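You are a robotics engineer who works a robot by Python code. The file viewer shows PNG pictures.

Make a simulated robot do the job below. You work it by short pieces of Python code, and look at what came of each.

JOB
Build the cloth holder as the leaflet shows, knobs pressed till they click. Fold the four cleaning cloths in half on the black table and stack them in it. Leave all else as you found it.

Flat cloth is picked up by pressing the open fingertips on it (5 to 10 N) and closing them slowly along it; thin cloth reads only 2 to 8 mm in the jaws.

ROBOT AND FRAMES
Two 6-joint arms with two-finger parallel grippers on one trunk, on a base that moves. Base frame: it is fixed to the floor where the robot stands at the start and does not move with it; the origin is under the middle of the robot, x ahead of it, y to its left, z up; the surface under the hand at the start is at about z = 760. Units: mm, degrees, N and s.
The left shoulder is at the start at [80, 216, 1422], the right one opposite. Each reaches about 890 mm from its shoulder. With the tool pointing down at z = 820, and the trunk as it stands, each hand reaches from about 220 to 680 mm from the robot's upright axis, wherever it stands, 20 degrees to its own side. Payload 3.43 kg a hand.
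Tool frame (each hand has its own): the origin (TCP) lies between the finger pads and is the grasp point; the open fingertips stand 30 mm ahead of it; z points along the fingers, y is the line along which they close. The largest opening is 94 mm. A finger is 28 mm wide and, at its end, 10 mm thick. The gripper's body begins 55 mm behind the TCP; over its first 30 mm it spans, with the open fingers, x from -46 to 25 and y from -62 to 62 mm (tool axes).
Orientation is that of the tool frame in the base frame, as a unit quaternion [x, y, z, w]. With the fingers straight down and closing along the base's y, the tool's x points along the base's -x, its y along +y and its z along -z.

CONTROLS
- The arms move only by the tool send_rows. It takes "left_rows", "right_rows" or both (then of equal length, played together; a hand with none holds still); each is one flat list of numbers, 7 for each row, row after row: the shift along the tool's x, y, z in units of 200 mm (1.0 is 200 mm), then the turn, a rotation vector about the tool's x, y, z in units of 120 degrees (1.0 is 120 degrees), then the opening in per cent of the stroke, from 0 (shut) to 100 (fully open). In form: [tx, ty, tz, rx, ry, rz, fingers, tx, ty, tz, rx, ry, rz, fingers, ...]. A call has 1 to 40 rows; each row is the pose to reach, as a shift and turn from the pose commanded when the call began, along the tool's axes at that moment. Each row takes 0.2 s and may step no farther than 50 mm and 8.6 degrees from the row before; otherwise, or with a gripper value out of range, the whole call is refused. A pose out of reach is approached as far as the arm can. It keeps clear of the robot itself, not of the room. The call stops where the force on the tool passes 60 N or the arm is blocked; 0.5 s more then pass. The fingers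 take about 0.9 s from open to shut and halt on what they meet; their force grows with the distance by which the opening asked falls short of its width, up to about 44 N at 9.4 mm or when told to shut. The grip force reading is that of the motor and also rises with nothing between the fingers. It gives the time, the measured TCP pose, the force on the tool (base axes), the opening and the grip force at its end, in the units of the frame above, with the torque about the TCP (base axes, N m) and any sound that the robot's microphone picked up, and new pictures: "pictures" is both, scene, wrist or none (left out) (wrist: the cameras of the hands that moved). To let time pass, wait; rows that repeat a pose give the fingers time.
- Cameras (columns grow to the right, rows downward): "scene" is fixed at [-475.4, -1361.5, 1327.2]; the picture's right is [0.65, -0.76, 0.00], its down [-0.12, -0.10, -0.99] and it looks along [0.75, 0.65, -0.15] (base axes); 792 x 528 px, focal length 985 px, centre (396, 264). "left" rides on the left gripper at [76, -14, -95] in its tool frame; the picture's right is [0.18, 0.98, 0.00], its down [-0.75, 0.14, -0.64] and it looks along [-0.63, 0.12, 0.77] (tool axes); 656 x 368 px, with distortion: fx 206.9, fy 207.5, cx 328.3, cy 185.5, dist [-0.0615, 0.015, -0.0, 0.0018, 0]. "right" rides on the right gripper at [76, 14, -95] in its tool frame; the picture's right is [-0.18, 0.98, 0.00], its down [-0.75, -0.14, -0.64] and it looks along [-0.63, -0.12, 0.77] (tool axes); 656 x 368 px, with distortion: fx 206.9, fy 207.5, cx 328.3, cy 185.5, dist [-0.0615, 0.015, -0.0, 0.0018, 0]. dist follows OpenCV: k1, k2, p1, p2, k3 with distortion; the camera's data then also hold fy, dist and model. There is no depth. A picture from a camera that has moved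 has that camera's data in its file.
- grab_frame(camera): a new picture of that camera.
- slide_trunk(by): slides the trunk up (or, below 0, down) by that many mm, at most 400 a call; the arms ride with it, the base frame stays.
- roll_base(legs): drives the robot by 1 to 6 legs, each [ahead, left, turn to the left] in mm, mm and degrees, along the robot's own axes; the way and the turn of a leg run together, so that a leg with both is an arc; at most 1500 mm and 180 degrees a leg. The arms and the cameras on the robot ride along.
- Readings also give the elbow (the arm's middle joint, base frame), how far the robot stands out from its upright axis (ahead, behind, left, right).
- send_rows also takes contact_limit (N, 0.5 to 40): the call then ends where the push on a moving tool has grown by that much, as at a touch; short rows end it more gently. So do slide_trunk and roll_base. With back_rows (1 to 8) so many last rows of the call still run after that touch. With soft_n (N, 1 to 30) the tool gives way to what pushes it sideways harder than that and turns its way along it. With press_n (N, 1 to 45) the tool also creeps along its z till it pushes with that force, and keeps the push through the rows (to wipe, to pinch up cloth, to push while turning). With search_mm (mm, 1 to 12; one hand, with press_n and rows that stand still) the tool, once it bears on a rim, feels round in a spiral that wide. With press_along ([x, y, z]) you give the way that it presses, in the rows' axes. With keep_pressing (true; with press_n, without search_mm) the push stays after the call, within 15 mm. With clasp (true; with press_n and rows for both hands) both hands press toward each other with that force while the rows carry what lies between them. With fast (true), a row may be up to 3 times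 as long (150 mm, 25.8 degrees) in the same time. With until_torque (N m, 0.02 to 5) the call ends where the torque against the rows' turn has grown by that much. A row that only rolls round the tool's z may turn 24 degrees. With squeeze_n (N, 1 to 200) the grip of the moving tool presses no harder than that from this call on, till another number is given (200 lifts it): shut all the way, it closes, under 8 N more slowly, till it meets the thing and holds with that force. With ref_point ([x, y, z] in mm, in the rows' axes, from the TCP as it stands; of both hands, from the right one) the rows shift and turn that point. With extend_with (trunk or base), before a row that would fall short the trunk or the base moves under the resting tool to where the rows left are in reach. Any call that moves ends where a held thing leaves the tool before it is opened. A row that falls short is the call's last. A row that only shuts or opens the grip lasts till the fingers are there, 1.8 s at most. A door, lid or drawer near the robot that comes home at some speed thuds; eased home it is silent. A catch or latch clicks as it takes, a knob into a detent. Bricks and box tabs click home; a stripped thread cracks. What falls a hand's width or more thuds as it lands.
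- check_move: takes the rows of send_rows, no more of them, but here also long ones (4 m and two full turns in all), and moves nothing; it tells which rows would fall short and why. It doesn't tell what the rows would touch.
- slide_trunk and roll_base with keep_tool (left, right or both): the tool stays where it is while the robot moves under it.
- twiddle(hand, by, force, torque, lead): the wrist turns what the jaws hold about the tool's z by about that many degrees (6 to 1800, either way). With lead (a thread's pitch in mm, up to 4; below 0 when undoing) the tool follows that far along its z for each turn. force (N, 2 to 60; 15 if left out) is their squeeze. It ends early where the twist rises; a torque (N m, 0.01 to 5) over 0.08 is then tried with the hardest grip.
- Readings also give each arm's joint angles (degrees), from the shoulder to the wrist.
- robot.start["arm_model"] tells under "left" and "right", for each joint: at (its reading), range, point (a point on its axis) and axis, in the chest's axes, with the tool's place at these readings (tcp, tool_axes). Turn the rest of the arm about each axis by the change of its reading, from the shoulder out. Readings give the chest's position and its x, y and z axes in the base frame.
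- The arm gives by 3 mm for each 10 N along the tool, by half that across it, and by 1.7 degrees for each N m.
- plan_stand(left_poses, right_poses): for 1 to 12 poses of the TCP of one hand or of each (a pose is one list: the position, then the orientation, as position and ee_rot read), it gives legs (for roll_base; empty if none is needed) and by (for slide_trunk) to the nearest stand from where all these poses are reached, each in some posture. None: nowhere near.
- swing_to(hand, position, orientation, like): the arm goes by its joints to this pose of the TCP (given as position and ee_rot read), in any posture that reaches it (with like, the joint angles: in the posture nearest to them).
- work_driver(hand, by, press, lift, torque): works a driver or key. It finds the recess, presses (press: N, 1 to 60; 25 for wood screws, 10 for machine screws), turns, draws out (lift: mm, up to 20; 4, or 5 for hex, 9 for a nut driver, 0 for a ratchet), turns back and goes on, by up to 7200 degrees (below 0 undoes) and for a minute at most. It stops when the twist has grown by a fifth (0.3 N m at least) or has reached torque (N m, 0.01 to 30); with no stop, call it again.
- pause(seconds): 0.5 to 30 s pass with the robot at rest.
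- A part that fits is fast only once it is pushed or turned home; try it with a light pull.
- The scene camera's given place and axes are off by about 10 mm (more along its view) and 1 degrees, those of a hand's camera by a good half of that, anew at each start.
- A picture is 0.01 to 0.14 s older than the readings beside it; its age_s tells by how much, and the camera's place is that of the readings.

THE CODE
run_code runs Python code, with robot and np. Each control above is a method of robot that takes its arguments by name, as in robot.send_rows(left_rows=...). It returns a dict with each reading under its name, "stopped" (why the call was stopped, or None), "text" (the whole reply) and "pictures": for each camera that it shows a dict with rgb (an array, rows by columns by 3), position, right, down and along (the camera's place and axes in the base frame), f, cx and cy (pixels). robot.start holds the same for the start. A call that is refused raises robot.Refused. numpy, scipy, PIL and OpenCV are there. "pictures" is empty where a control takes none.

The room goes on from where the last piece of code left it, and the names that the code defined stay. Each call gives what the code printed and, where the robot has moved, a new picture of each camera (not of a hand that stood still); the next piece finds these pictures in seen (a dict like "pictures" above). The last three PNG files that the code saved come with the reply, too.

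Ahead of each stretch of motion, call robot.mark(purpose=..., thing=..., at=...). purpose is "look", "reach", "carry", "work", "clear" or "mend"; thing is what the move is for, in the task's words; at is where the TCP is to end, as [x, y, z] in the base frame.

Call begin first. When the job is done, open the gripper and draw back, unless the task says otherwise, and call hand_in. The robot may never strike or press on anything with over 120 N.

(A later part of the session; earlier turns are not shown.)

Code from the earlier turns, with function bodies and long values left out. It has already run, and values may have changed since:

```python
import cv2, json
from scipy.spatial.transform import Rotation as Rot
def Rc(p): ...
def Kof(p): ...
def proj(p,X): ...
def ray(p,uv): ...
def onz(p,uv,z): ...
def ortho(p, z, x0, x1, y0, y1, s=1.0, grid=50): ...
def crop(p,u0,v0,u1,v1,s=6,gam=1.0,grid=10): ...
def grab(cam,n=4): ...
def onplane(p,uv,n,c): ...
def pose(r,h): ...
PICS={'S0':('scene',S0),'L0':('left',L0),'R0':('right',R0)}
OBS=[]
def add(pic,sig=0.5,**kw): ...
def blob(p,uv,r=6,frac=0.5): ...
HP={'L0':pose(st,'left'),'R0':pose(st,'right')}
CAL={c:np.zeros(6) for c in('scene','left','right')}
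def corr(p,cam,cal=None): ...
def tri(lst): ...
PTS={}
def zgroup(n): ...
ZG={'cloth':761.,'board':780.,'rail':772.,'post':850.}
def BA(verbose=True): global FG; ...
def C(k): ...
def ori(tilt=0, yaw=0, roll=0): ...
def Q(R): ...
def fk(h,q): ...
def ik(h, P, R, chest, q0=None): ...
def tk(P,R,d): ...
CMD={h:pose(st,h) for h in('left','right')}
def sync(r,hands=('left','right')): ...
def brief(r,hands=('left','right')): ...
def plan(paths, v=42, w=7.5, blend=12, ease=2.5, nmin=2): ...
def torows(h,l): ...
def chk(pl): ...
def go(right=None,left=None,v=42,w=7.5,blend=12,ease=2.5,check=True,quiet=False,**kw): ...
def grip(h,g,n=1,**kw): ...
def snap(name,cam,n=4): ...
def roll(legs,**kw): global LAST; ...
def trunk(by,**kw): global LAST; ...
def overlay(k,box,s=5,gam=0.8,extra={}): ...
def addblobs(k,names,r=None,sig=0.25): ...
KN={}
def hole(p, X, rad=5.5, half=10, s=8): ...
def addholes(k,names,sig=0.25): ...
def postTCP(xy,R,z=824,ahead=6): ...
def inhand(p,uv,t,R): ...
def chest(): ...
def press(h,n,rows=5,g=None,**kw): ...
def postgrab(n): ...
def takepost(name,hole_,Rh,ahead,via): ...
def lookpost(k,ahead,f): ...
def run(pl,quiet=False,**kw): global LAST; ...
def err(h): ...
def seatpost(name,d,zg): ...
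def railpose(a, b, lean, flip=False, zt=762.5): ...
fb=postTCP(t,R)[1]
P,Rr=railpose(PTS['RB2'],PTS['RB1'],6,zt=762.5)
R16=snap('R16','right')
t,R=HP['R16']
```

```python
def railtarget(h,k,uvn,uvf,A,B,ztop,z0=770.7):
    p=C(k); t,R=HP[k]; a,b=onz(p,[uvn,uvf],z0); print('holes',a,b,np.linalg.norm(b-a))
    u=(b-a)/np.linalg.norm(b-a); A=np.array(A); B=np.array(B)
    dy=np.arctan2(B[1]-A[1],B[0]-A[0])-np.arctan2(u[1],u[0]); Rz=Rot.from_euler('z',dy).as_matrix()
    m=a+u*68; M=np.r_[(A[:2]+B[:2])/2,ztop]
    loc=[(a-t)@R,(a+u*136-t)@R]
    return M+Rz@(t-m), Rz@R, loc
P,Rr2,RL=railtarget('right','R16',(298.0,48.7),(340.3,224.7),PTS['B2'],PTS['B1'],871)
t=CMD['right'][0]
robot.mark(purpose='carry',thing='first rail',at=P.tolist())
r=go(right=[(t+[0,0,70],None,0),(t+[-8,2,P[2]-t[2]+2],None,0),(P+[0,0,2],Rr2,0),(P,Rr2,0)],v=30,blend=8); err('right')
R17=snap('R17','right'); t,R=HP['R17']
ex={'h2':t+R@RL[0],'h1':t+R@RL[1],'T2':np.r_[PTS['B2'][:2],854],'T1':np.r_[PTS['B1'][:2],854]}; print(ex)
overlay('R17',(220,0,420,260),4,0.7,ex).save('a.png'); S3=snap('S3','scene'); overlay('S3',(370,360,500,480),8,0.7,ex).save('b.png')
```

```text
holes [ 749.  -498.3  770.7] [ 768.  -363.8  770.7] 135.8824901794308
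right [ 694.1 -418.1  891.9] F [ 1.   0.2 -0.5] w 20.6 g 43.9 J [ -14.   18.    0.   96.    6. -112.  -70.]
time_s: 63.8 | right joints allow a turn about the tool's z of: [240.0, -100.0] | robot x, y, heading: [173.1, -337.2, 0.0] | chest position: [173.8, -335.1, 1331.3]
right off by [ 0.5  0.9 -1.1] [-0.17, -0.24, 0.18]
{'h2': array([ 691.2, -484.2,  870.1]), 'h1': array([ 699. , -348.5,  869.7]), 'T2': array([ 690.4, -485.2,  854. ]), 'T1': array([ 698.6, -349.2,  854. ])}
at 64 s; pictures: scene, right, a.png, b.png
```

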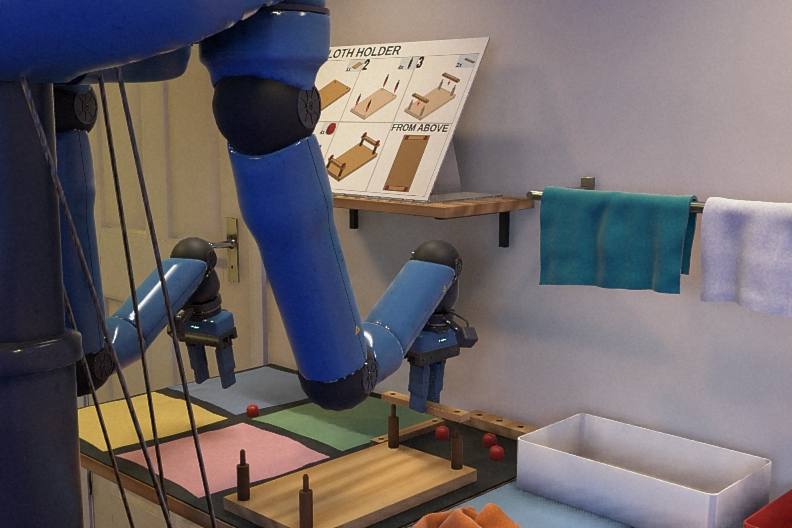

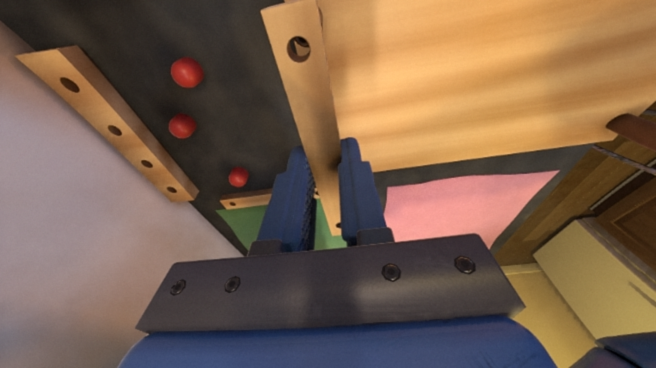

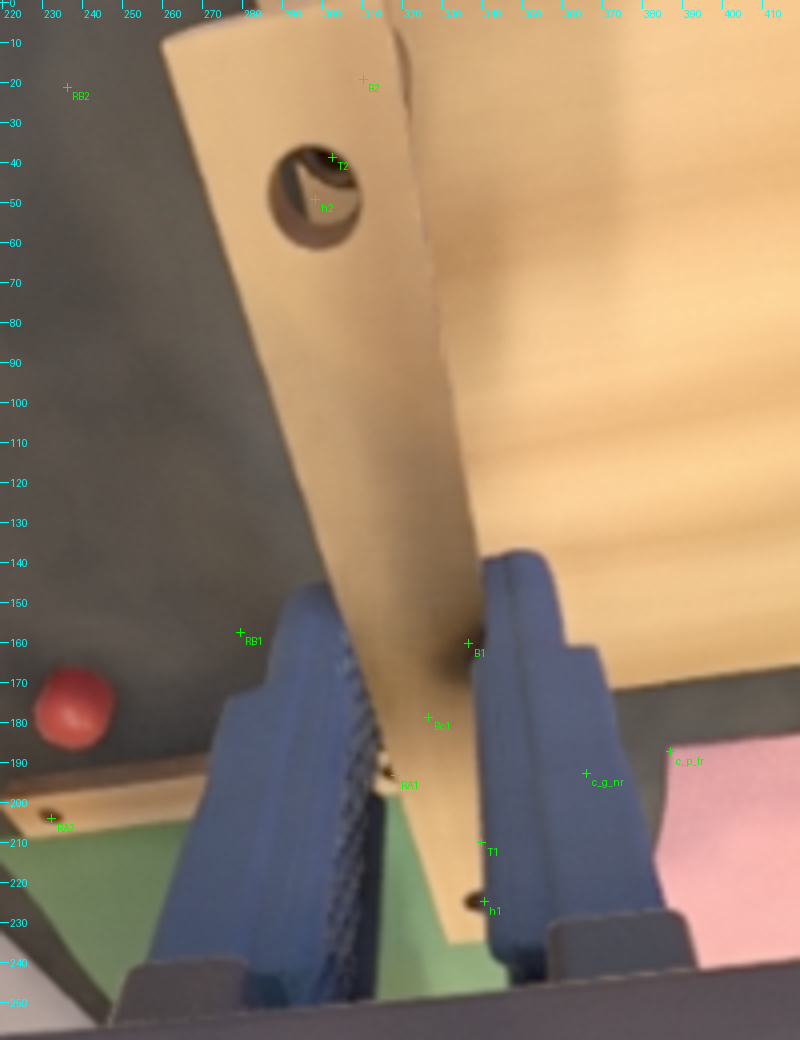

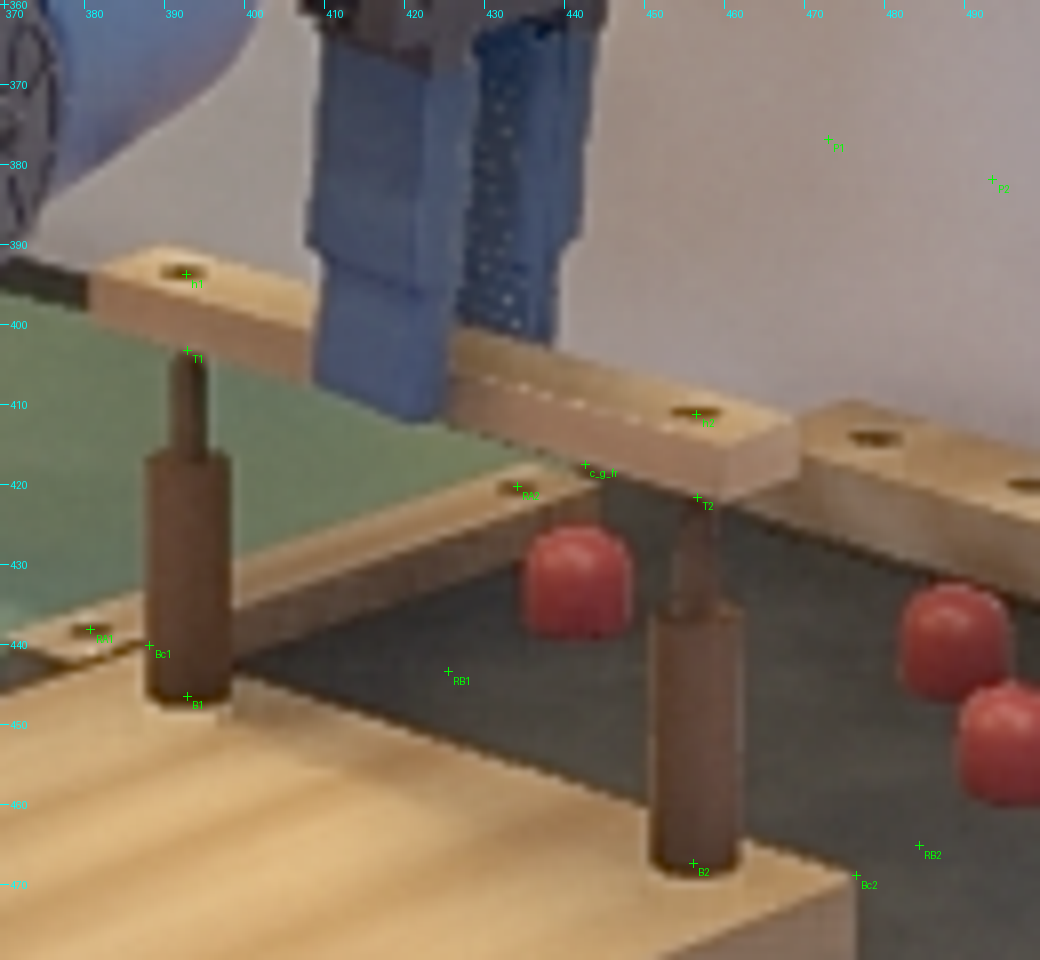

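```python
t=CMD['right'][0]+[-0.6,-0.9,0]
robot.mark(purpose='work',thing='first rail onto the posts',at=[t[0],t[1],864.3])
r=go(right=[(t+[0,0,-2],None,0),(np.r_[t[:2],863.3],None,0)],v=5,ease=1,blend=1,contact_limit=10); err('right')
S4=snap('S4','scene'); crop(S4,370,360,500,480,8,0.7).save('b.png')
```

```text
right [ 692.9 -419.5  864.7] F [ 0.4 -1.   4.8] w 20.6 g 44.1 J [ -14.   17.    0.   93.    6. -108.  -71.]
time_s: 65.5 | right joints allow a turn about the tool's z of: [240.0, -100.0] | robot x, y, heading: [173.1, -337.2, 0.0] | chest position: [172.6, -335.0, 1331.5]
right off by [-0.1  0.4  1.4] [-0.17, -0.24, 0.18]
at 66 s; pictures: scene, right, b.png
```

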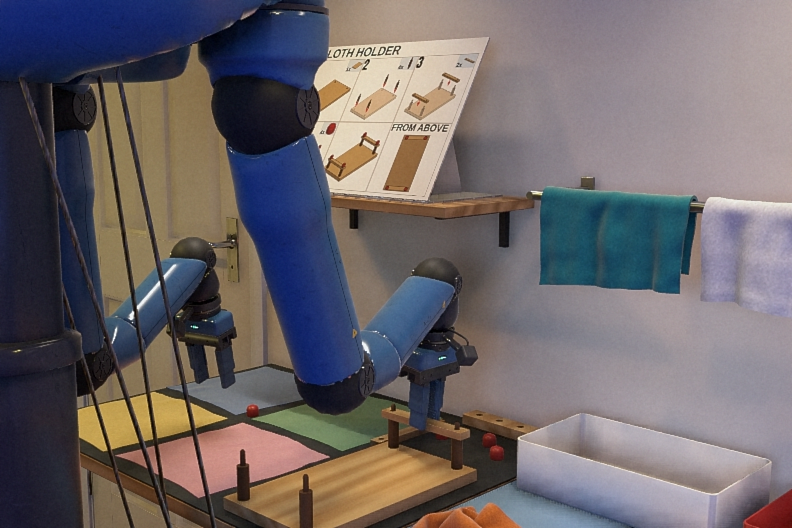

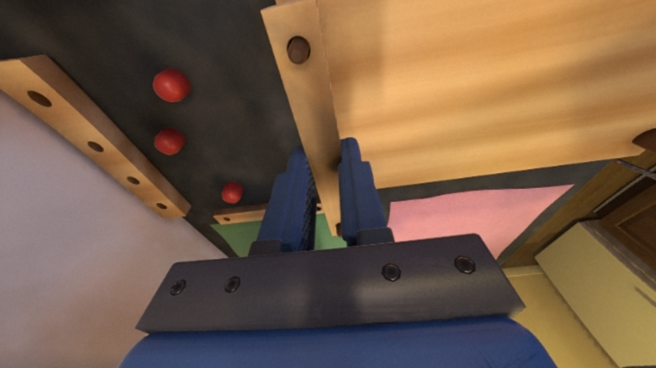

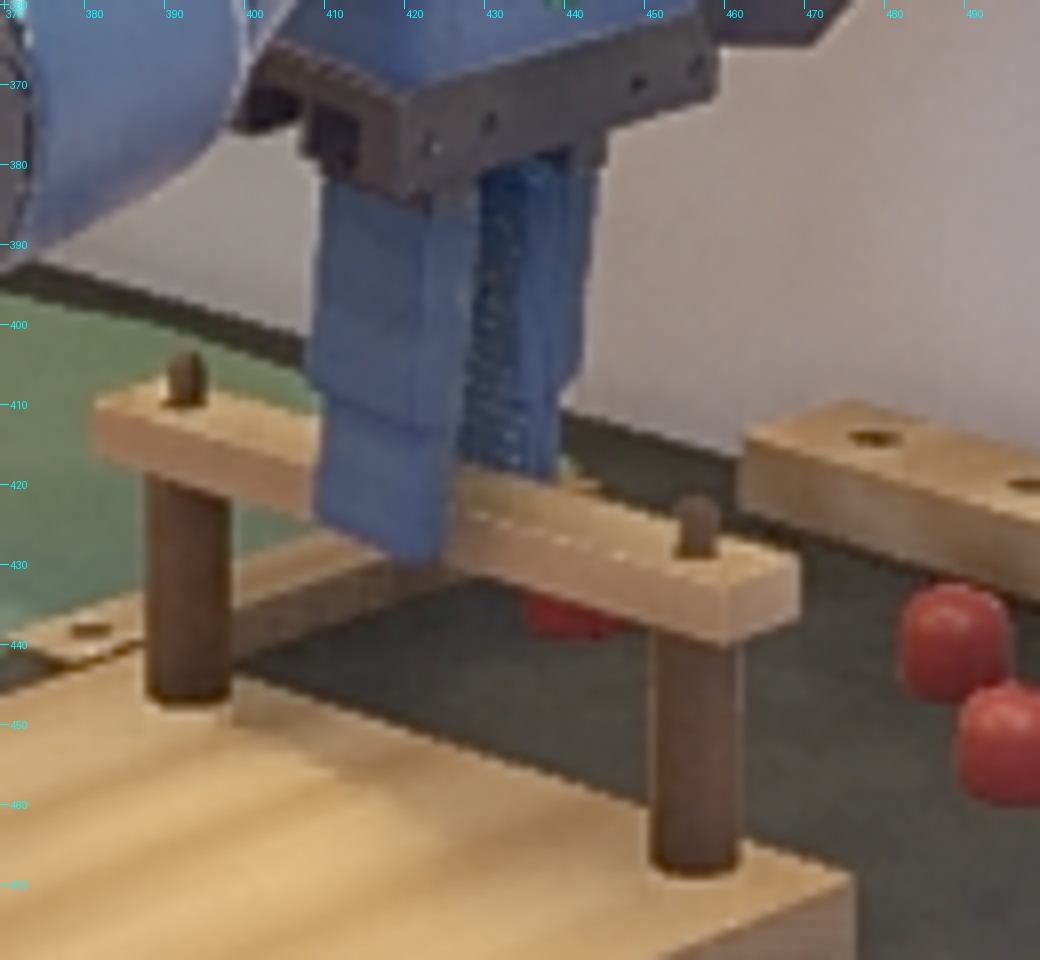

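```python
def knobpos(p,z=770.5,near=None,rad=16):
    # middle of a red knob's outline, taken at half its height
    uv=proj(p,np.r_[near[:2],z]); a=p['rgb'].astype(float); m=((a[...,0]>1.55*a[...,1])&(a[...,0]>1.45*a[...,2])&(a[...,0]>40)).astype(np.uint8)
    m=cv2.morphologyEx(m,cv2.MORPH_CLOSE,np.ones((3,3),np.uint8)); k,lab=cv2.connectedComponents(m); i=lab[int(uv[1]),int(uv[0])]
    assert i>0; c=cv2.convexHull(np.argwhere(lab==i)[:,::-1].astype(np.int32)); mm=np.zeros_like(m); cv2.fillConvexPoly(mm,c,1)
    d=ray(p,np.argwhere(mm)[:,::-1]); w=(d@p['along'])**3; d=(d*w[:,None]).sum(0); d/=np.linalg.norm(d); return p['position'],d
def triR(l):
    A=np.zeros((3,3)); b=np.zeros(3)
    for o,d in l: M=np.eye(3)-np.outer(d,d); A+=M; b+=M@o
    return np.linalg.solve(A,b)
for n,ks in (('K1',['R17','R11','R14','L1','R1']),('K2',['R15','R16','R17','R11','R8','R4','R13']),('K3',['R15','R16','R17','R11','R2']),('K4',['L0','L1','L2','R0'])):
    l=[]
    for k in ks:
        try: l.append(knobpos(C(k),near=KN[n]))
        except Exception as e: print('skip',n,k)
    KN[n]=triR(l); print(n,KN[n],[round(np.linalg.norm(np.cross(KN[n]-o,d)),1) for o,d in l])
def knobpose(K,lean,yaw,zt=763.5):
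    R=ori(lean,yaw); P=np.r_[K[:2],zt+30*np.cos(np.radians(lean))+14*np.sin(np.radians(lean))]; P[:2]-=R[:2,2]*20; return P,R
robot.mark(purpose='clear',thing='first rail',at=(CMD['right'][0]+[0,0,25]).tolist())
r=grip('right',42,quiet=True)
t,R=CMD['right']; Pk,Rk=knobpose(KN['K3'],8,0)
Pa,Ra=railpose(PTS['RA1'],PTS['RA2'],15,zt=762.5)
robot.mark(purpose='reach',thing='second rail',at=Pa.tolist())
r=go(right=[(t+[0,0,28],R,42),(t+[55,-22,30],ori(7,50),42),(Pk+[0,0,75],Rk,42),(Pk+[0,0,45],Rk,42)],
     left=[([625,-50,876],None,46),([720,-190,872],ori(14,0),42),(Pa+[-5,5,55],Ra,42),(Pa+[0,0,22],Ra,42)]); err('right'); err('left')
L3=snap('L3','left'); R18=snap('R18','right')
overlay('L3',(200,0,460,270),4,0.7,KN).save('a.png')
```

```text
K1 [ 836.1 -342.8  770.4] [np.float64(3.0), np.float64(2.3), np.float64(3.5), np.float64(1.5), np.float64(2.4)]
skip K2 R13
K2 [ 857.7 -428.6  767. ] [np.float64(0.1), np.float64(0.3), np.float64(0.4), np.float64(0.3), np.float64(0.3), np.float64(0.1)]
K3 [ 814.  -474.6  767.5] [np.float64(0.4), np.float64(0.2), np.float64(0.3), np.float64(0.8), np.float64(0.7)]
K4 [704.2   4.9 767.6] [np.float64(0.6), np.float64(0.6), np.float64(0.3), np.float64(0.4)]
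left [ 799.2 -291.5  816. ] F [-0.4  0.6  2.6] w 44.1 g 0.1 J [-19.  28.   0.  67.  -4. -80.  16.]
right [ 811.4 -474.3  839.3] F [ 1.  -0.4  1.3] w 41.6 g 0.1 J [ -8.  31.   0.  67.  -1. -90.   8.]
time_s: 70.5 | left joints allow a turn about the tool's z of: [180.0, -150.0] | right joints allow a turn about the tool's z of: [160.0, -180.0] | robot x, y, heading: [173.1, -337.2, 0.0] | chest position: [173.6, -335.3, 1331.3]
right off by [ 0.1  0.3 -0.9] [-0.12, -0.02, 0.11]
left off by [ 0.   0.4 -1.1] [0.23, -0.18, 0.07]
at 71 s; pictures: scene, right, left, a.png
```

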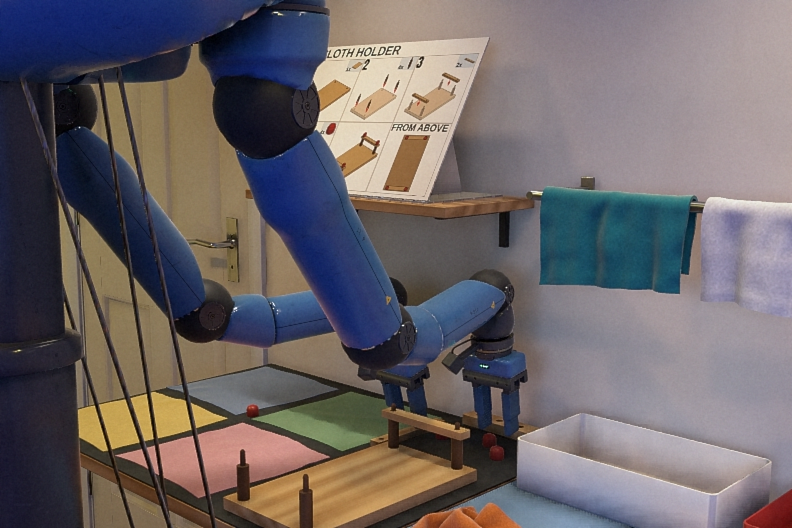

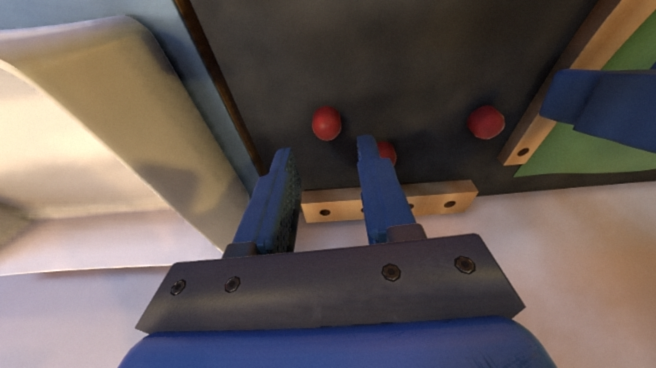

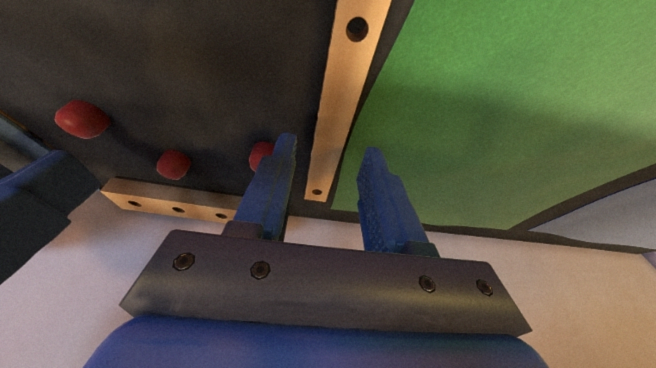

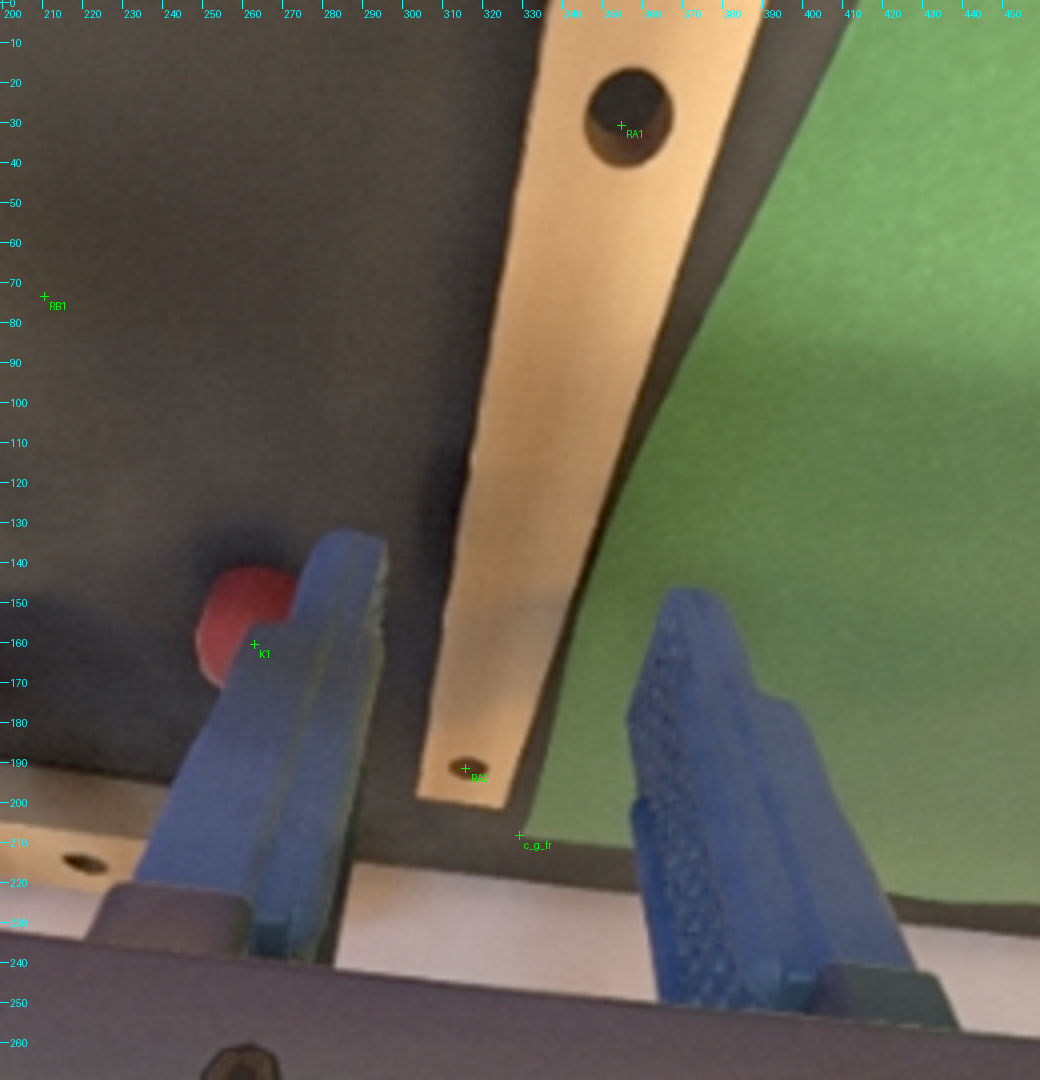

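```python
add('L3',0.4,RA1=(356.6,28.6),RA2=(316.4,191.3)); add('L3',0.7,c_g_fr=(330.3,207.8)); addholes('R18',['RA2'])
BA(False); print({k:v.round(2).tolist() for k,v in CAL.items()},ZG,{k:PTS[k] for k in('RA1','RA2','B1','B2','B3','B4')})
Pa,Ra=railpose(PTS['RA1'],PTS['RA2'],15,zt=763.3)
r=go(left=[(Pa,Ra,42)],v=12,ease=1,quiet=True); err('left')
r=grip('left',0); err('left')
L4=snap('L4','left'); crop(L4,260,0,420,260,4,0.7).save('a.png')
```

```text
R18 RA2 [-0.4  0.4  0. ] dia 9.6
{'scene': [0.77, -2.63, 1.53, -0.25, 0.15, -0.01], 'left': [-0.35, -1.01, 6.26, 0.58, 0.06, 0.36], 'right': [1.1, -3.82, 4.47, -0.06, 0.1, -0.31]} {'cloth': np.float64(760.2164346666742), 'board': np.float64(780.6774452864447), 'rail': np.float64(770.8406610518259), 'post': np.float64(854.0347269023313)} {'RA1': array([ 737.5, -288. ,  770.8]), 'RA2': array([ 873.3, -296.6,  770.9]), 'B1': array([ 698.4, -349.1,  780.6]), 'B2': array([ 690.3, -485.1,  780.6]), 'B3': array([ 394.8, -330.6,  780.7]), 'B4': array([ 386.6, -466.4,  780.7])}
left off by [ 0.5 -0.1 -0.8] [0.23, -0.18, 0.09]
left [ 799.1 -291.5  795.4] F [-1.8 -1.5  0.6] w 20.6 g 44.5 J [-19.  28.   0.  63.  -4. -76.  16.]
time_s: 72.6 | left joints allow a turn about the tool's z of: [180.0, -150.0] | robot x, y, heading: [173.1, -337.2, 0.0] | chest position: [173.7, -335.4, 1331.3]
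left off by [ 0.2  0.4 -0.5] [0.23, -0.18, 0.09]
at 73 s; pictures: scene, left, a.png
```

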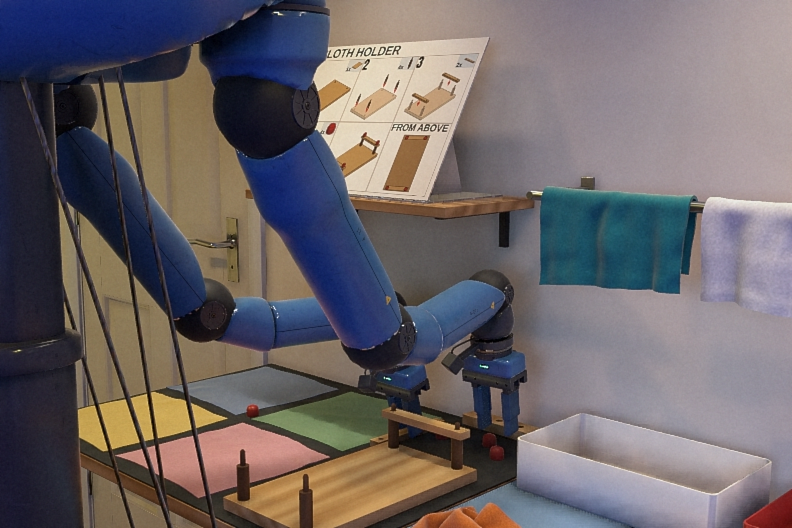

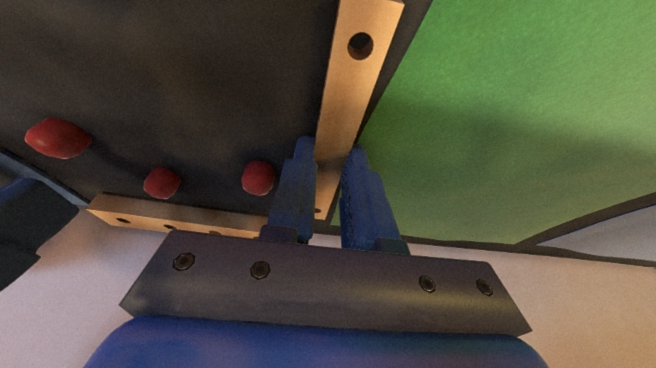

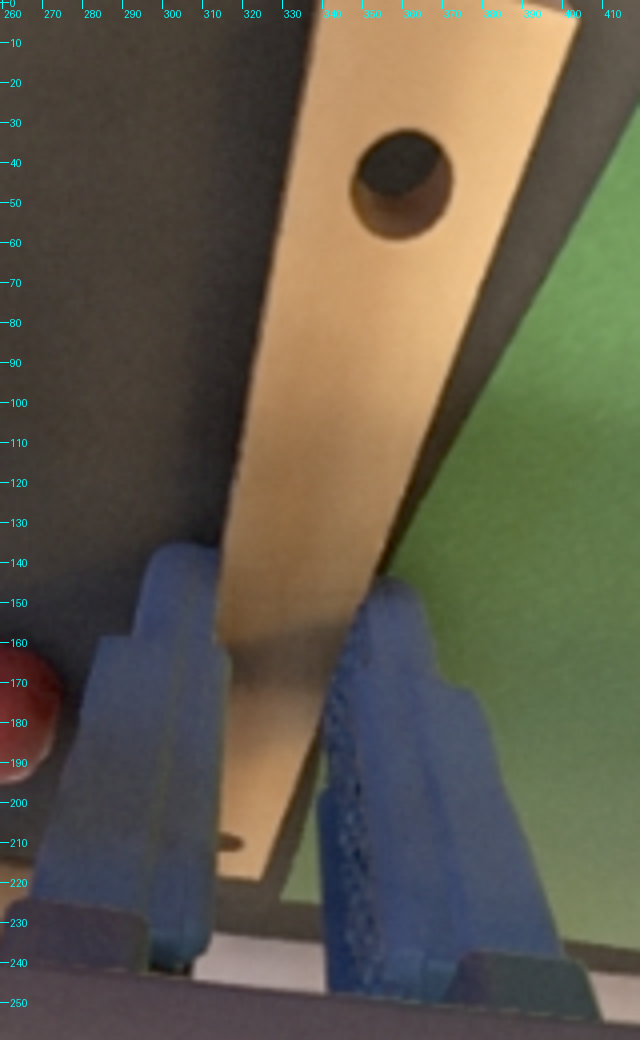

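```python
P,Ra2,RL=railtarget('left','L4',(359.8,45.4),(315,209.8),PTS['B3'],PTS['B4'],872)
t=CMD['left'][0]
robot.mark(purpose='carry',thing='second rail',at=P.tolist())
r=go(left=[(t+[0,0,45],None,0),(t+[-70,25,100],None,0),([540,-320,908],ori(15,-55),0),(P+[12,0,9],Ra2,0),(P,Ra2,0)],v=38,blend=10); err('left')
L5=snap('L5','left'); t,R=HP['L5']
ex={'h3':t+R@RL[0],'h4':t+R@RL[1],'T3':np.r_[PTS['B3'][:2],854],'T4':np.r_[PTS['B4'][:2],854]}; print(ex)
overlay('L5',(260,0,460,260),4,0.7,ex).save('a.png'); S5=snap('S5','scene'); overlay('S5',(215,400,345,528),8,0.7,ex).save('b.png')
```

```text
holes [ 736.6 -287.1  770.7] [ 872.4 -295.9  770.7] 136.14562851996277
left [ 390.9 -392.8  895.5] F [1.2 0.8 1.9] w 20.6 g 44.1 J [ -57.  -11.    0.  131.    9. -107.  -32.]
time_s: 76.7 | left joints allow a turn about the tool's z of: [140.0, -200.0] | robot x, y, heading: [173.1, -337.2, 0.0] | chest position: [173.6, -335.2, 1331.3]
left off by [ 0.3  0.4 -1.2] [-0.02, 0.06, 0.02]
{'h3': array([ 395. , -330.3,  870.8]), 'h4': array([ 386.8, -466. ,  870.8]), 'T3': array([ 394.8, -330.6,  854. ]), 'T4': array([ 386.6, -466.4,  854. ])}
at 77 s; pictures: scene, left, a.png, b.png
```

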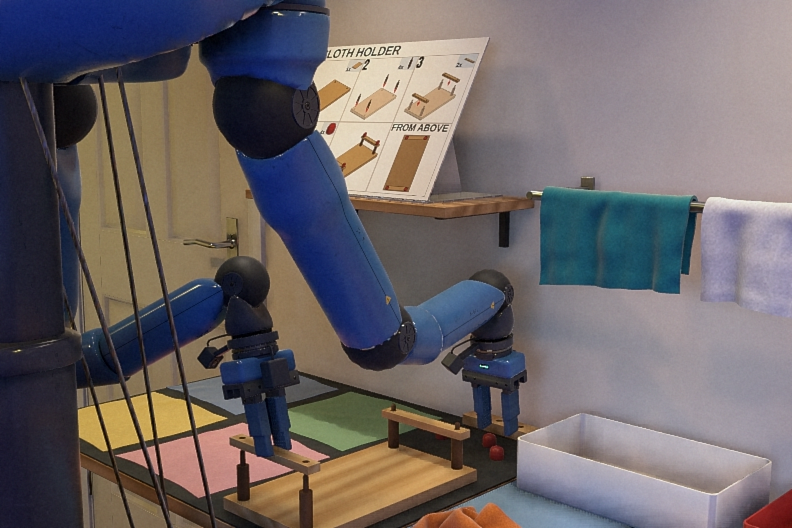

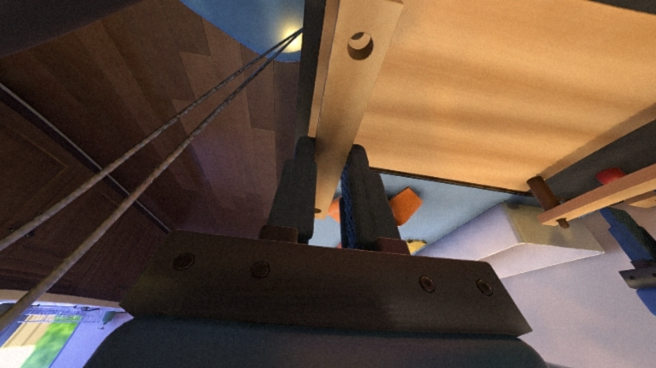

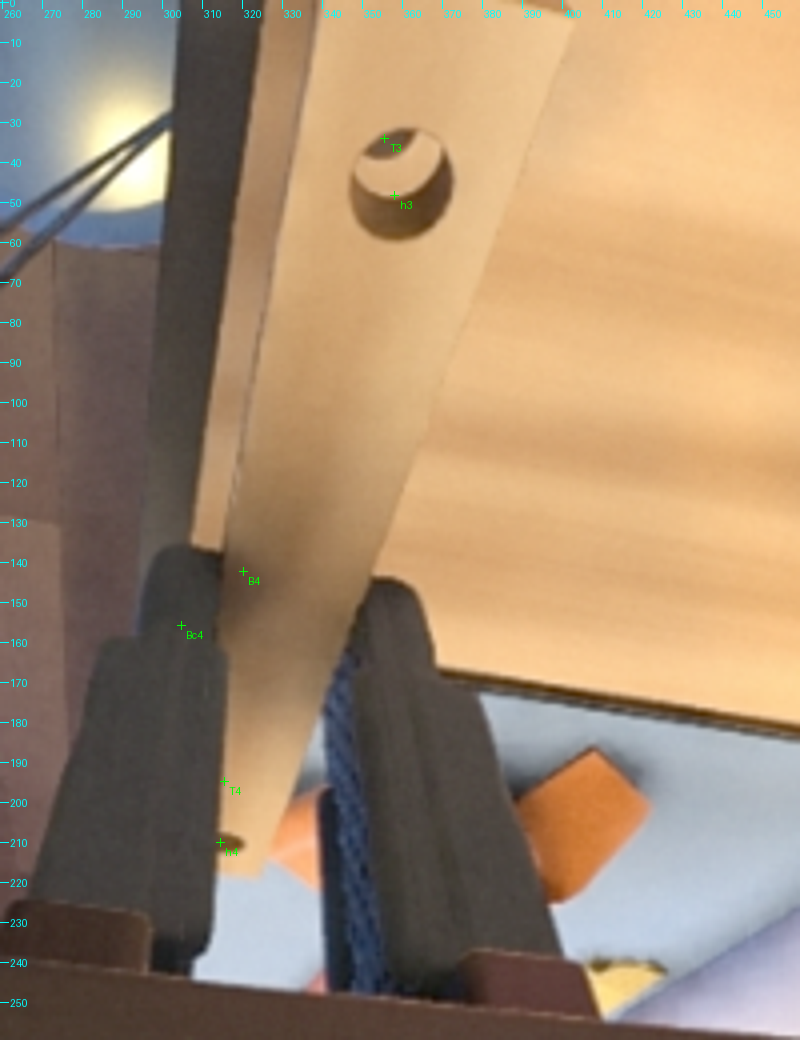

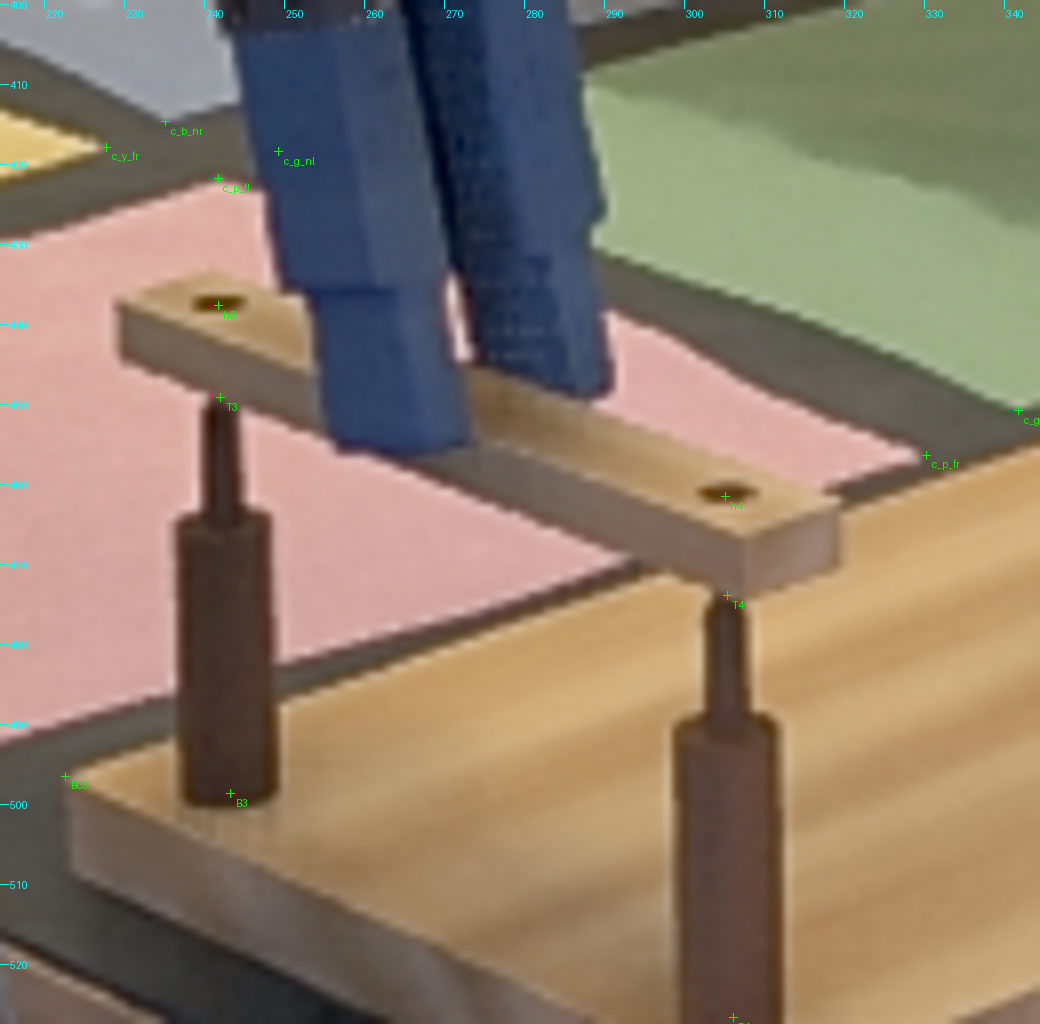

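```python
t=CMD['left'][0]+[-0.4,-0.3,0]
robot.mark(purpose='work',thing='second rail onto the posts',at=[t[0],t[1],867.3])
r=go(left=[(t+[0,0,-2],None,0),(np.r_[t[:2],866.5],None,0)],v=5,ease=1,blend=1,contact_limit=10); err('left')
S6=snap('S6','scene'); crop(S6,215,400,345,528,8,0.7).save('b.png')
```

```text
left [ 390.4 -393.9  867.3] F [-1.7  2.7  8.8] w 20.6 g 43.4 J [ -58.  -13.    0.  127.    9. -101.  -33.]
time_s: 78.6 | left joints allow a turn about the tool's z of: [140.0, -200.0] | robot x, y, heading: [173.1, -337.2, 0.0] | chest position: [173.5, -335.1, 1331.5]
left off by [ 0.2 -0.4  0.8] [-0.02, -0.1, 0.05]
at 79 s; pictures: scene, left, b.png
```

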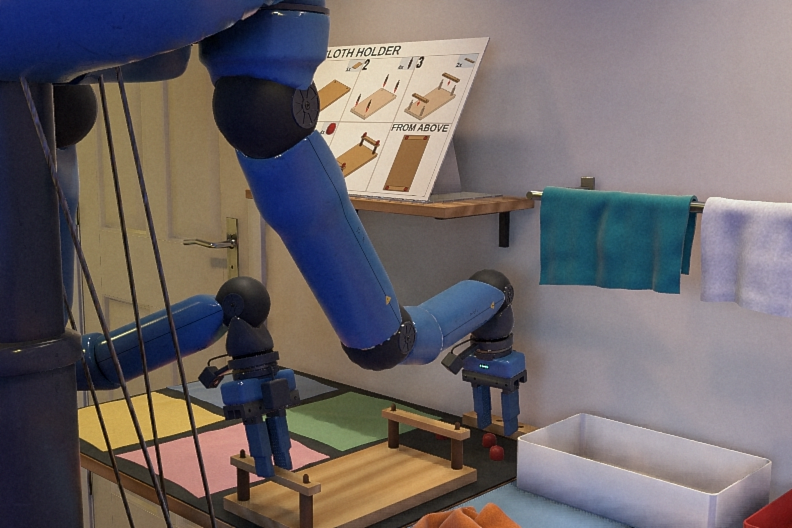

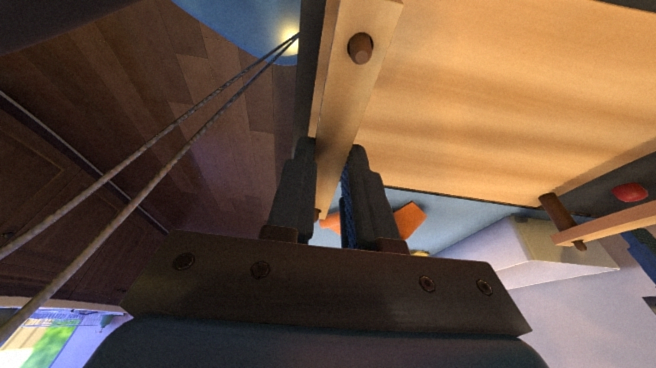

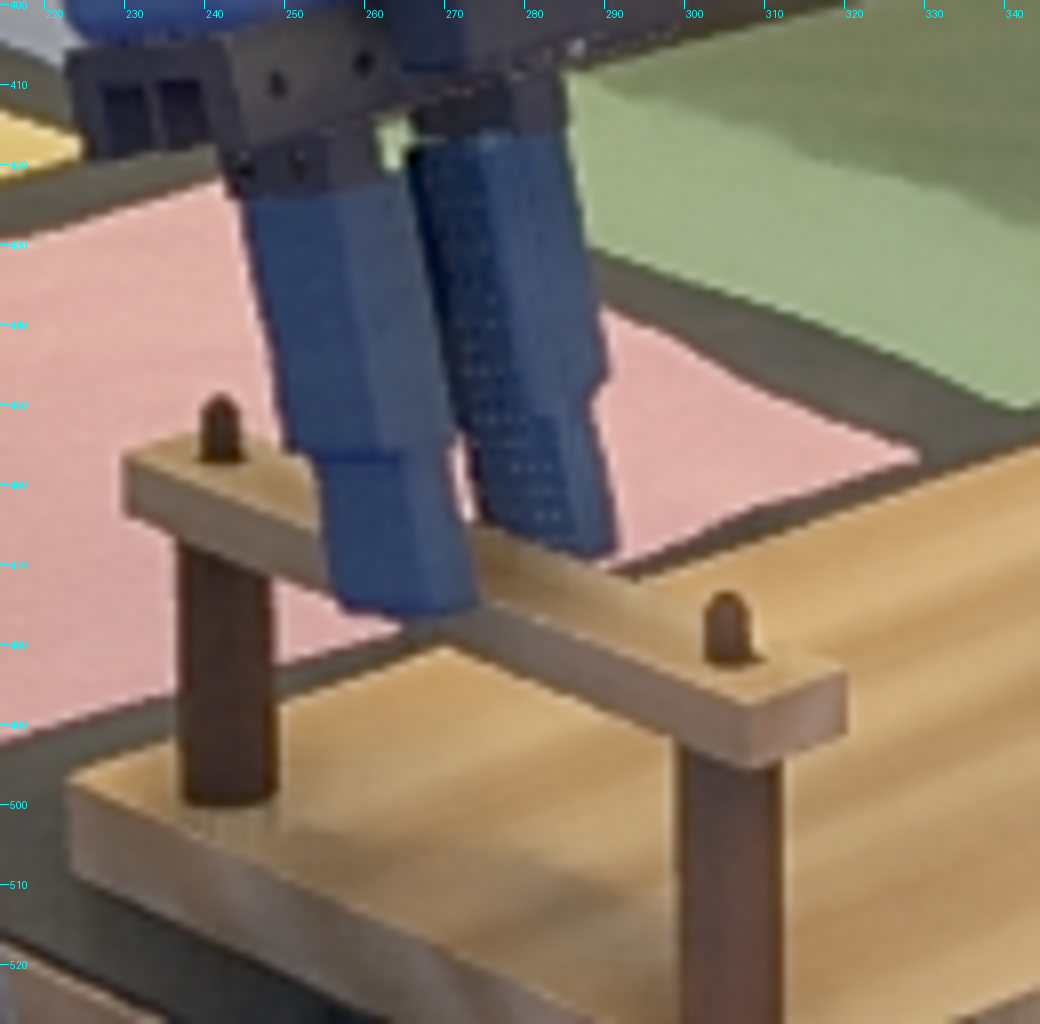

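```python
robot.mark(purpose='clear',thing='second rail',at=(CMD['left'][0]+[0,0,30]).tolist())
r=grip('left',40,quiet=True)
l=[knobpos(C(k),near=KN['K3']) for k in ['R15','R16','R17','R18','R11']]; KN['K3']=triR(l)
l=[knobpos(C(k),near=KN['K1']) for k in ['R17','R18','R14','L1','R1']]; KN['K1']=triR(l); print(KN,[round(np.linalg.norm(np.cross(KN['K1']-o,d)),1) for o,d in l])
Pk,Rk=knobpose(KN['K3'],8,0,762.3); P4,R4k=knobpose(KN['K4'],12,-90,762.5)
t,R=CMD['left']; tr=CMD['right'][0]
robot.mark(purpose='reach',thing='knobs',at=Pk.tolist())
r=go(left=[(t+[0,4,30],R,40),(t+[60,50,42],R,42),(P4+[-25,-30,75],R4k,42),(P4+[0,0,28],R4k,42)],
     right=[(tr,Rk,42),(tr,Rk,42),(Pk+[0,0,20],Rk,42),(Pk,Rk,42)]); err('right'); err('left')
L6=snap('L6','left'); R19=snap('R19','right')
overlay('L6',(250,70,420,230),5,0.7,KN).save('a.png'); overlay('R19',(250,90,420,230),5,0.7,KN).save('b.png')
```

```text
{'K1': array([ 834.6, -343.2,  771. ]), 'K2': array([ 857.7, -428.6,  767. ]), 'K3': array([ 814.6, -474.4,  766.4]), 'K4': array([704.2,   4.9, 767.6])} [np.float64(2.9), np.float64(1.3), np.float64(3.3), np.float64(0.9), np.float64(2.6)]
Traceback (most recent call last):
  File "code41", line 9, in <module>
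    r=go(left=[(t+[0,4,30],R,40),(t+[60,50,42],R,42),(P4+[-25,-30,75],R4k,42),(P4+[0,0,28],R4k,42)],
  File "code10", line 61, in go
    if 'every row is in reach' not in t: raise RuntimeError(t)
                                         ^^^^^^^^^^^^^^^^^^^^^
RuntimeError: left hand would fall short: row 8, 9, 10, 11, 12 (row 8: joint 5 at its end (1 is at the shoulder); short by 42.0 mm and 1.0 degrees; another posture of the arm reaches the last pose; with extend_with the robot looks for a place from which the rows are in reach)
at 80 s; pictures: scene, left
```

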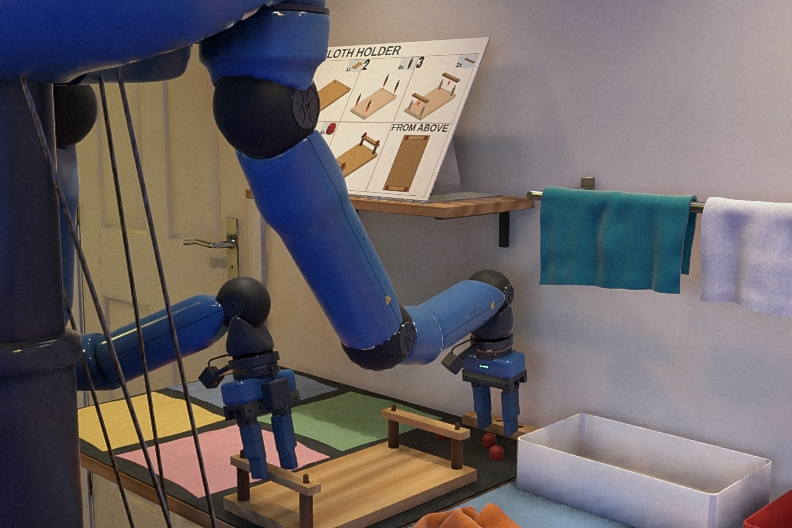

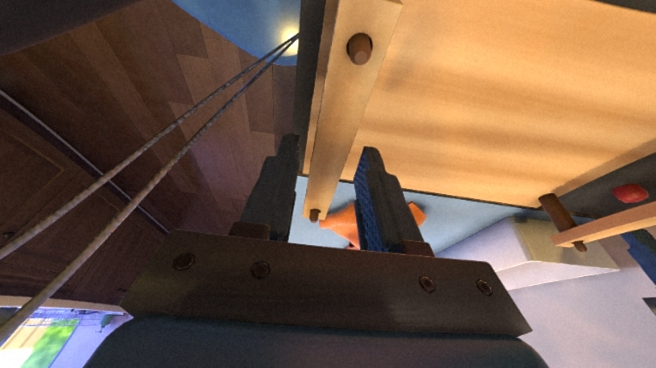

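```python
r=go(left=[(t+[0,4,28],R,40),(t+[70,25,24],R,42),([530,-230,845],ori(14,-85),42),(P4+[-20,-20,50],R4k,42),(P4+[0,0,28],R4k,42)],
     right=[(tr,Rk,42),(tr,Rk,42),(tr,Rk,42),(Pk+[0,0,12],Rk,42),(Pk,Rk,42)]); err('right'); err('left')
L6=snap('L6','left'); R19=snap('R19','right')
overlay('L6',(250,70,420,230),5,0.7,KN).save('a.png'); overlay('R19',(250,90,420,230),5,0.7,KN).save('b.png')
```

```text
left [704.4   9.5 822.2] F [-2.1  0.4  0.6] w 42.7 g 0.1 J [  21.   21.    0.   79.   11. -104. -108.]
right [ 812.8 -474.1  793.2] F [-0.5 -0.2  2. ] w 41.6 g 0.1 J [ -8.  31.   0.  57.  -1. -81.   8.]
time_s: 83.4 | left joints allow a turn about the tool's z of: [60.0, -280.0] | right joints allow a turn about the tool's z of: [160.0, -180.0] | robot x, y, heading: [173.1, -337.2, 0.0] | chest position: [173.7, -335.3, 1331.3]
right off by [ 1.   0.3 -0.8] [-0.24, -0.02, 0.21]
left off by [ 0.2  0.5 -0.6] [0.22, 0.08, -0.01]
at 83 s; pictures: scene, right, left, a.png, b.png
```

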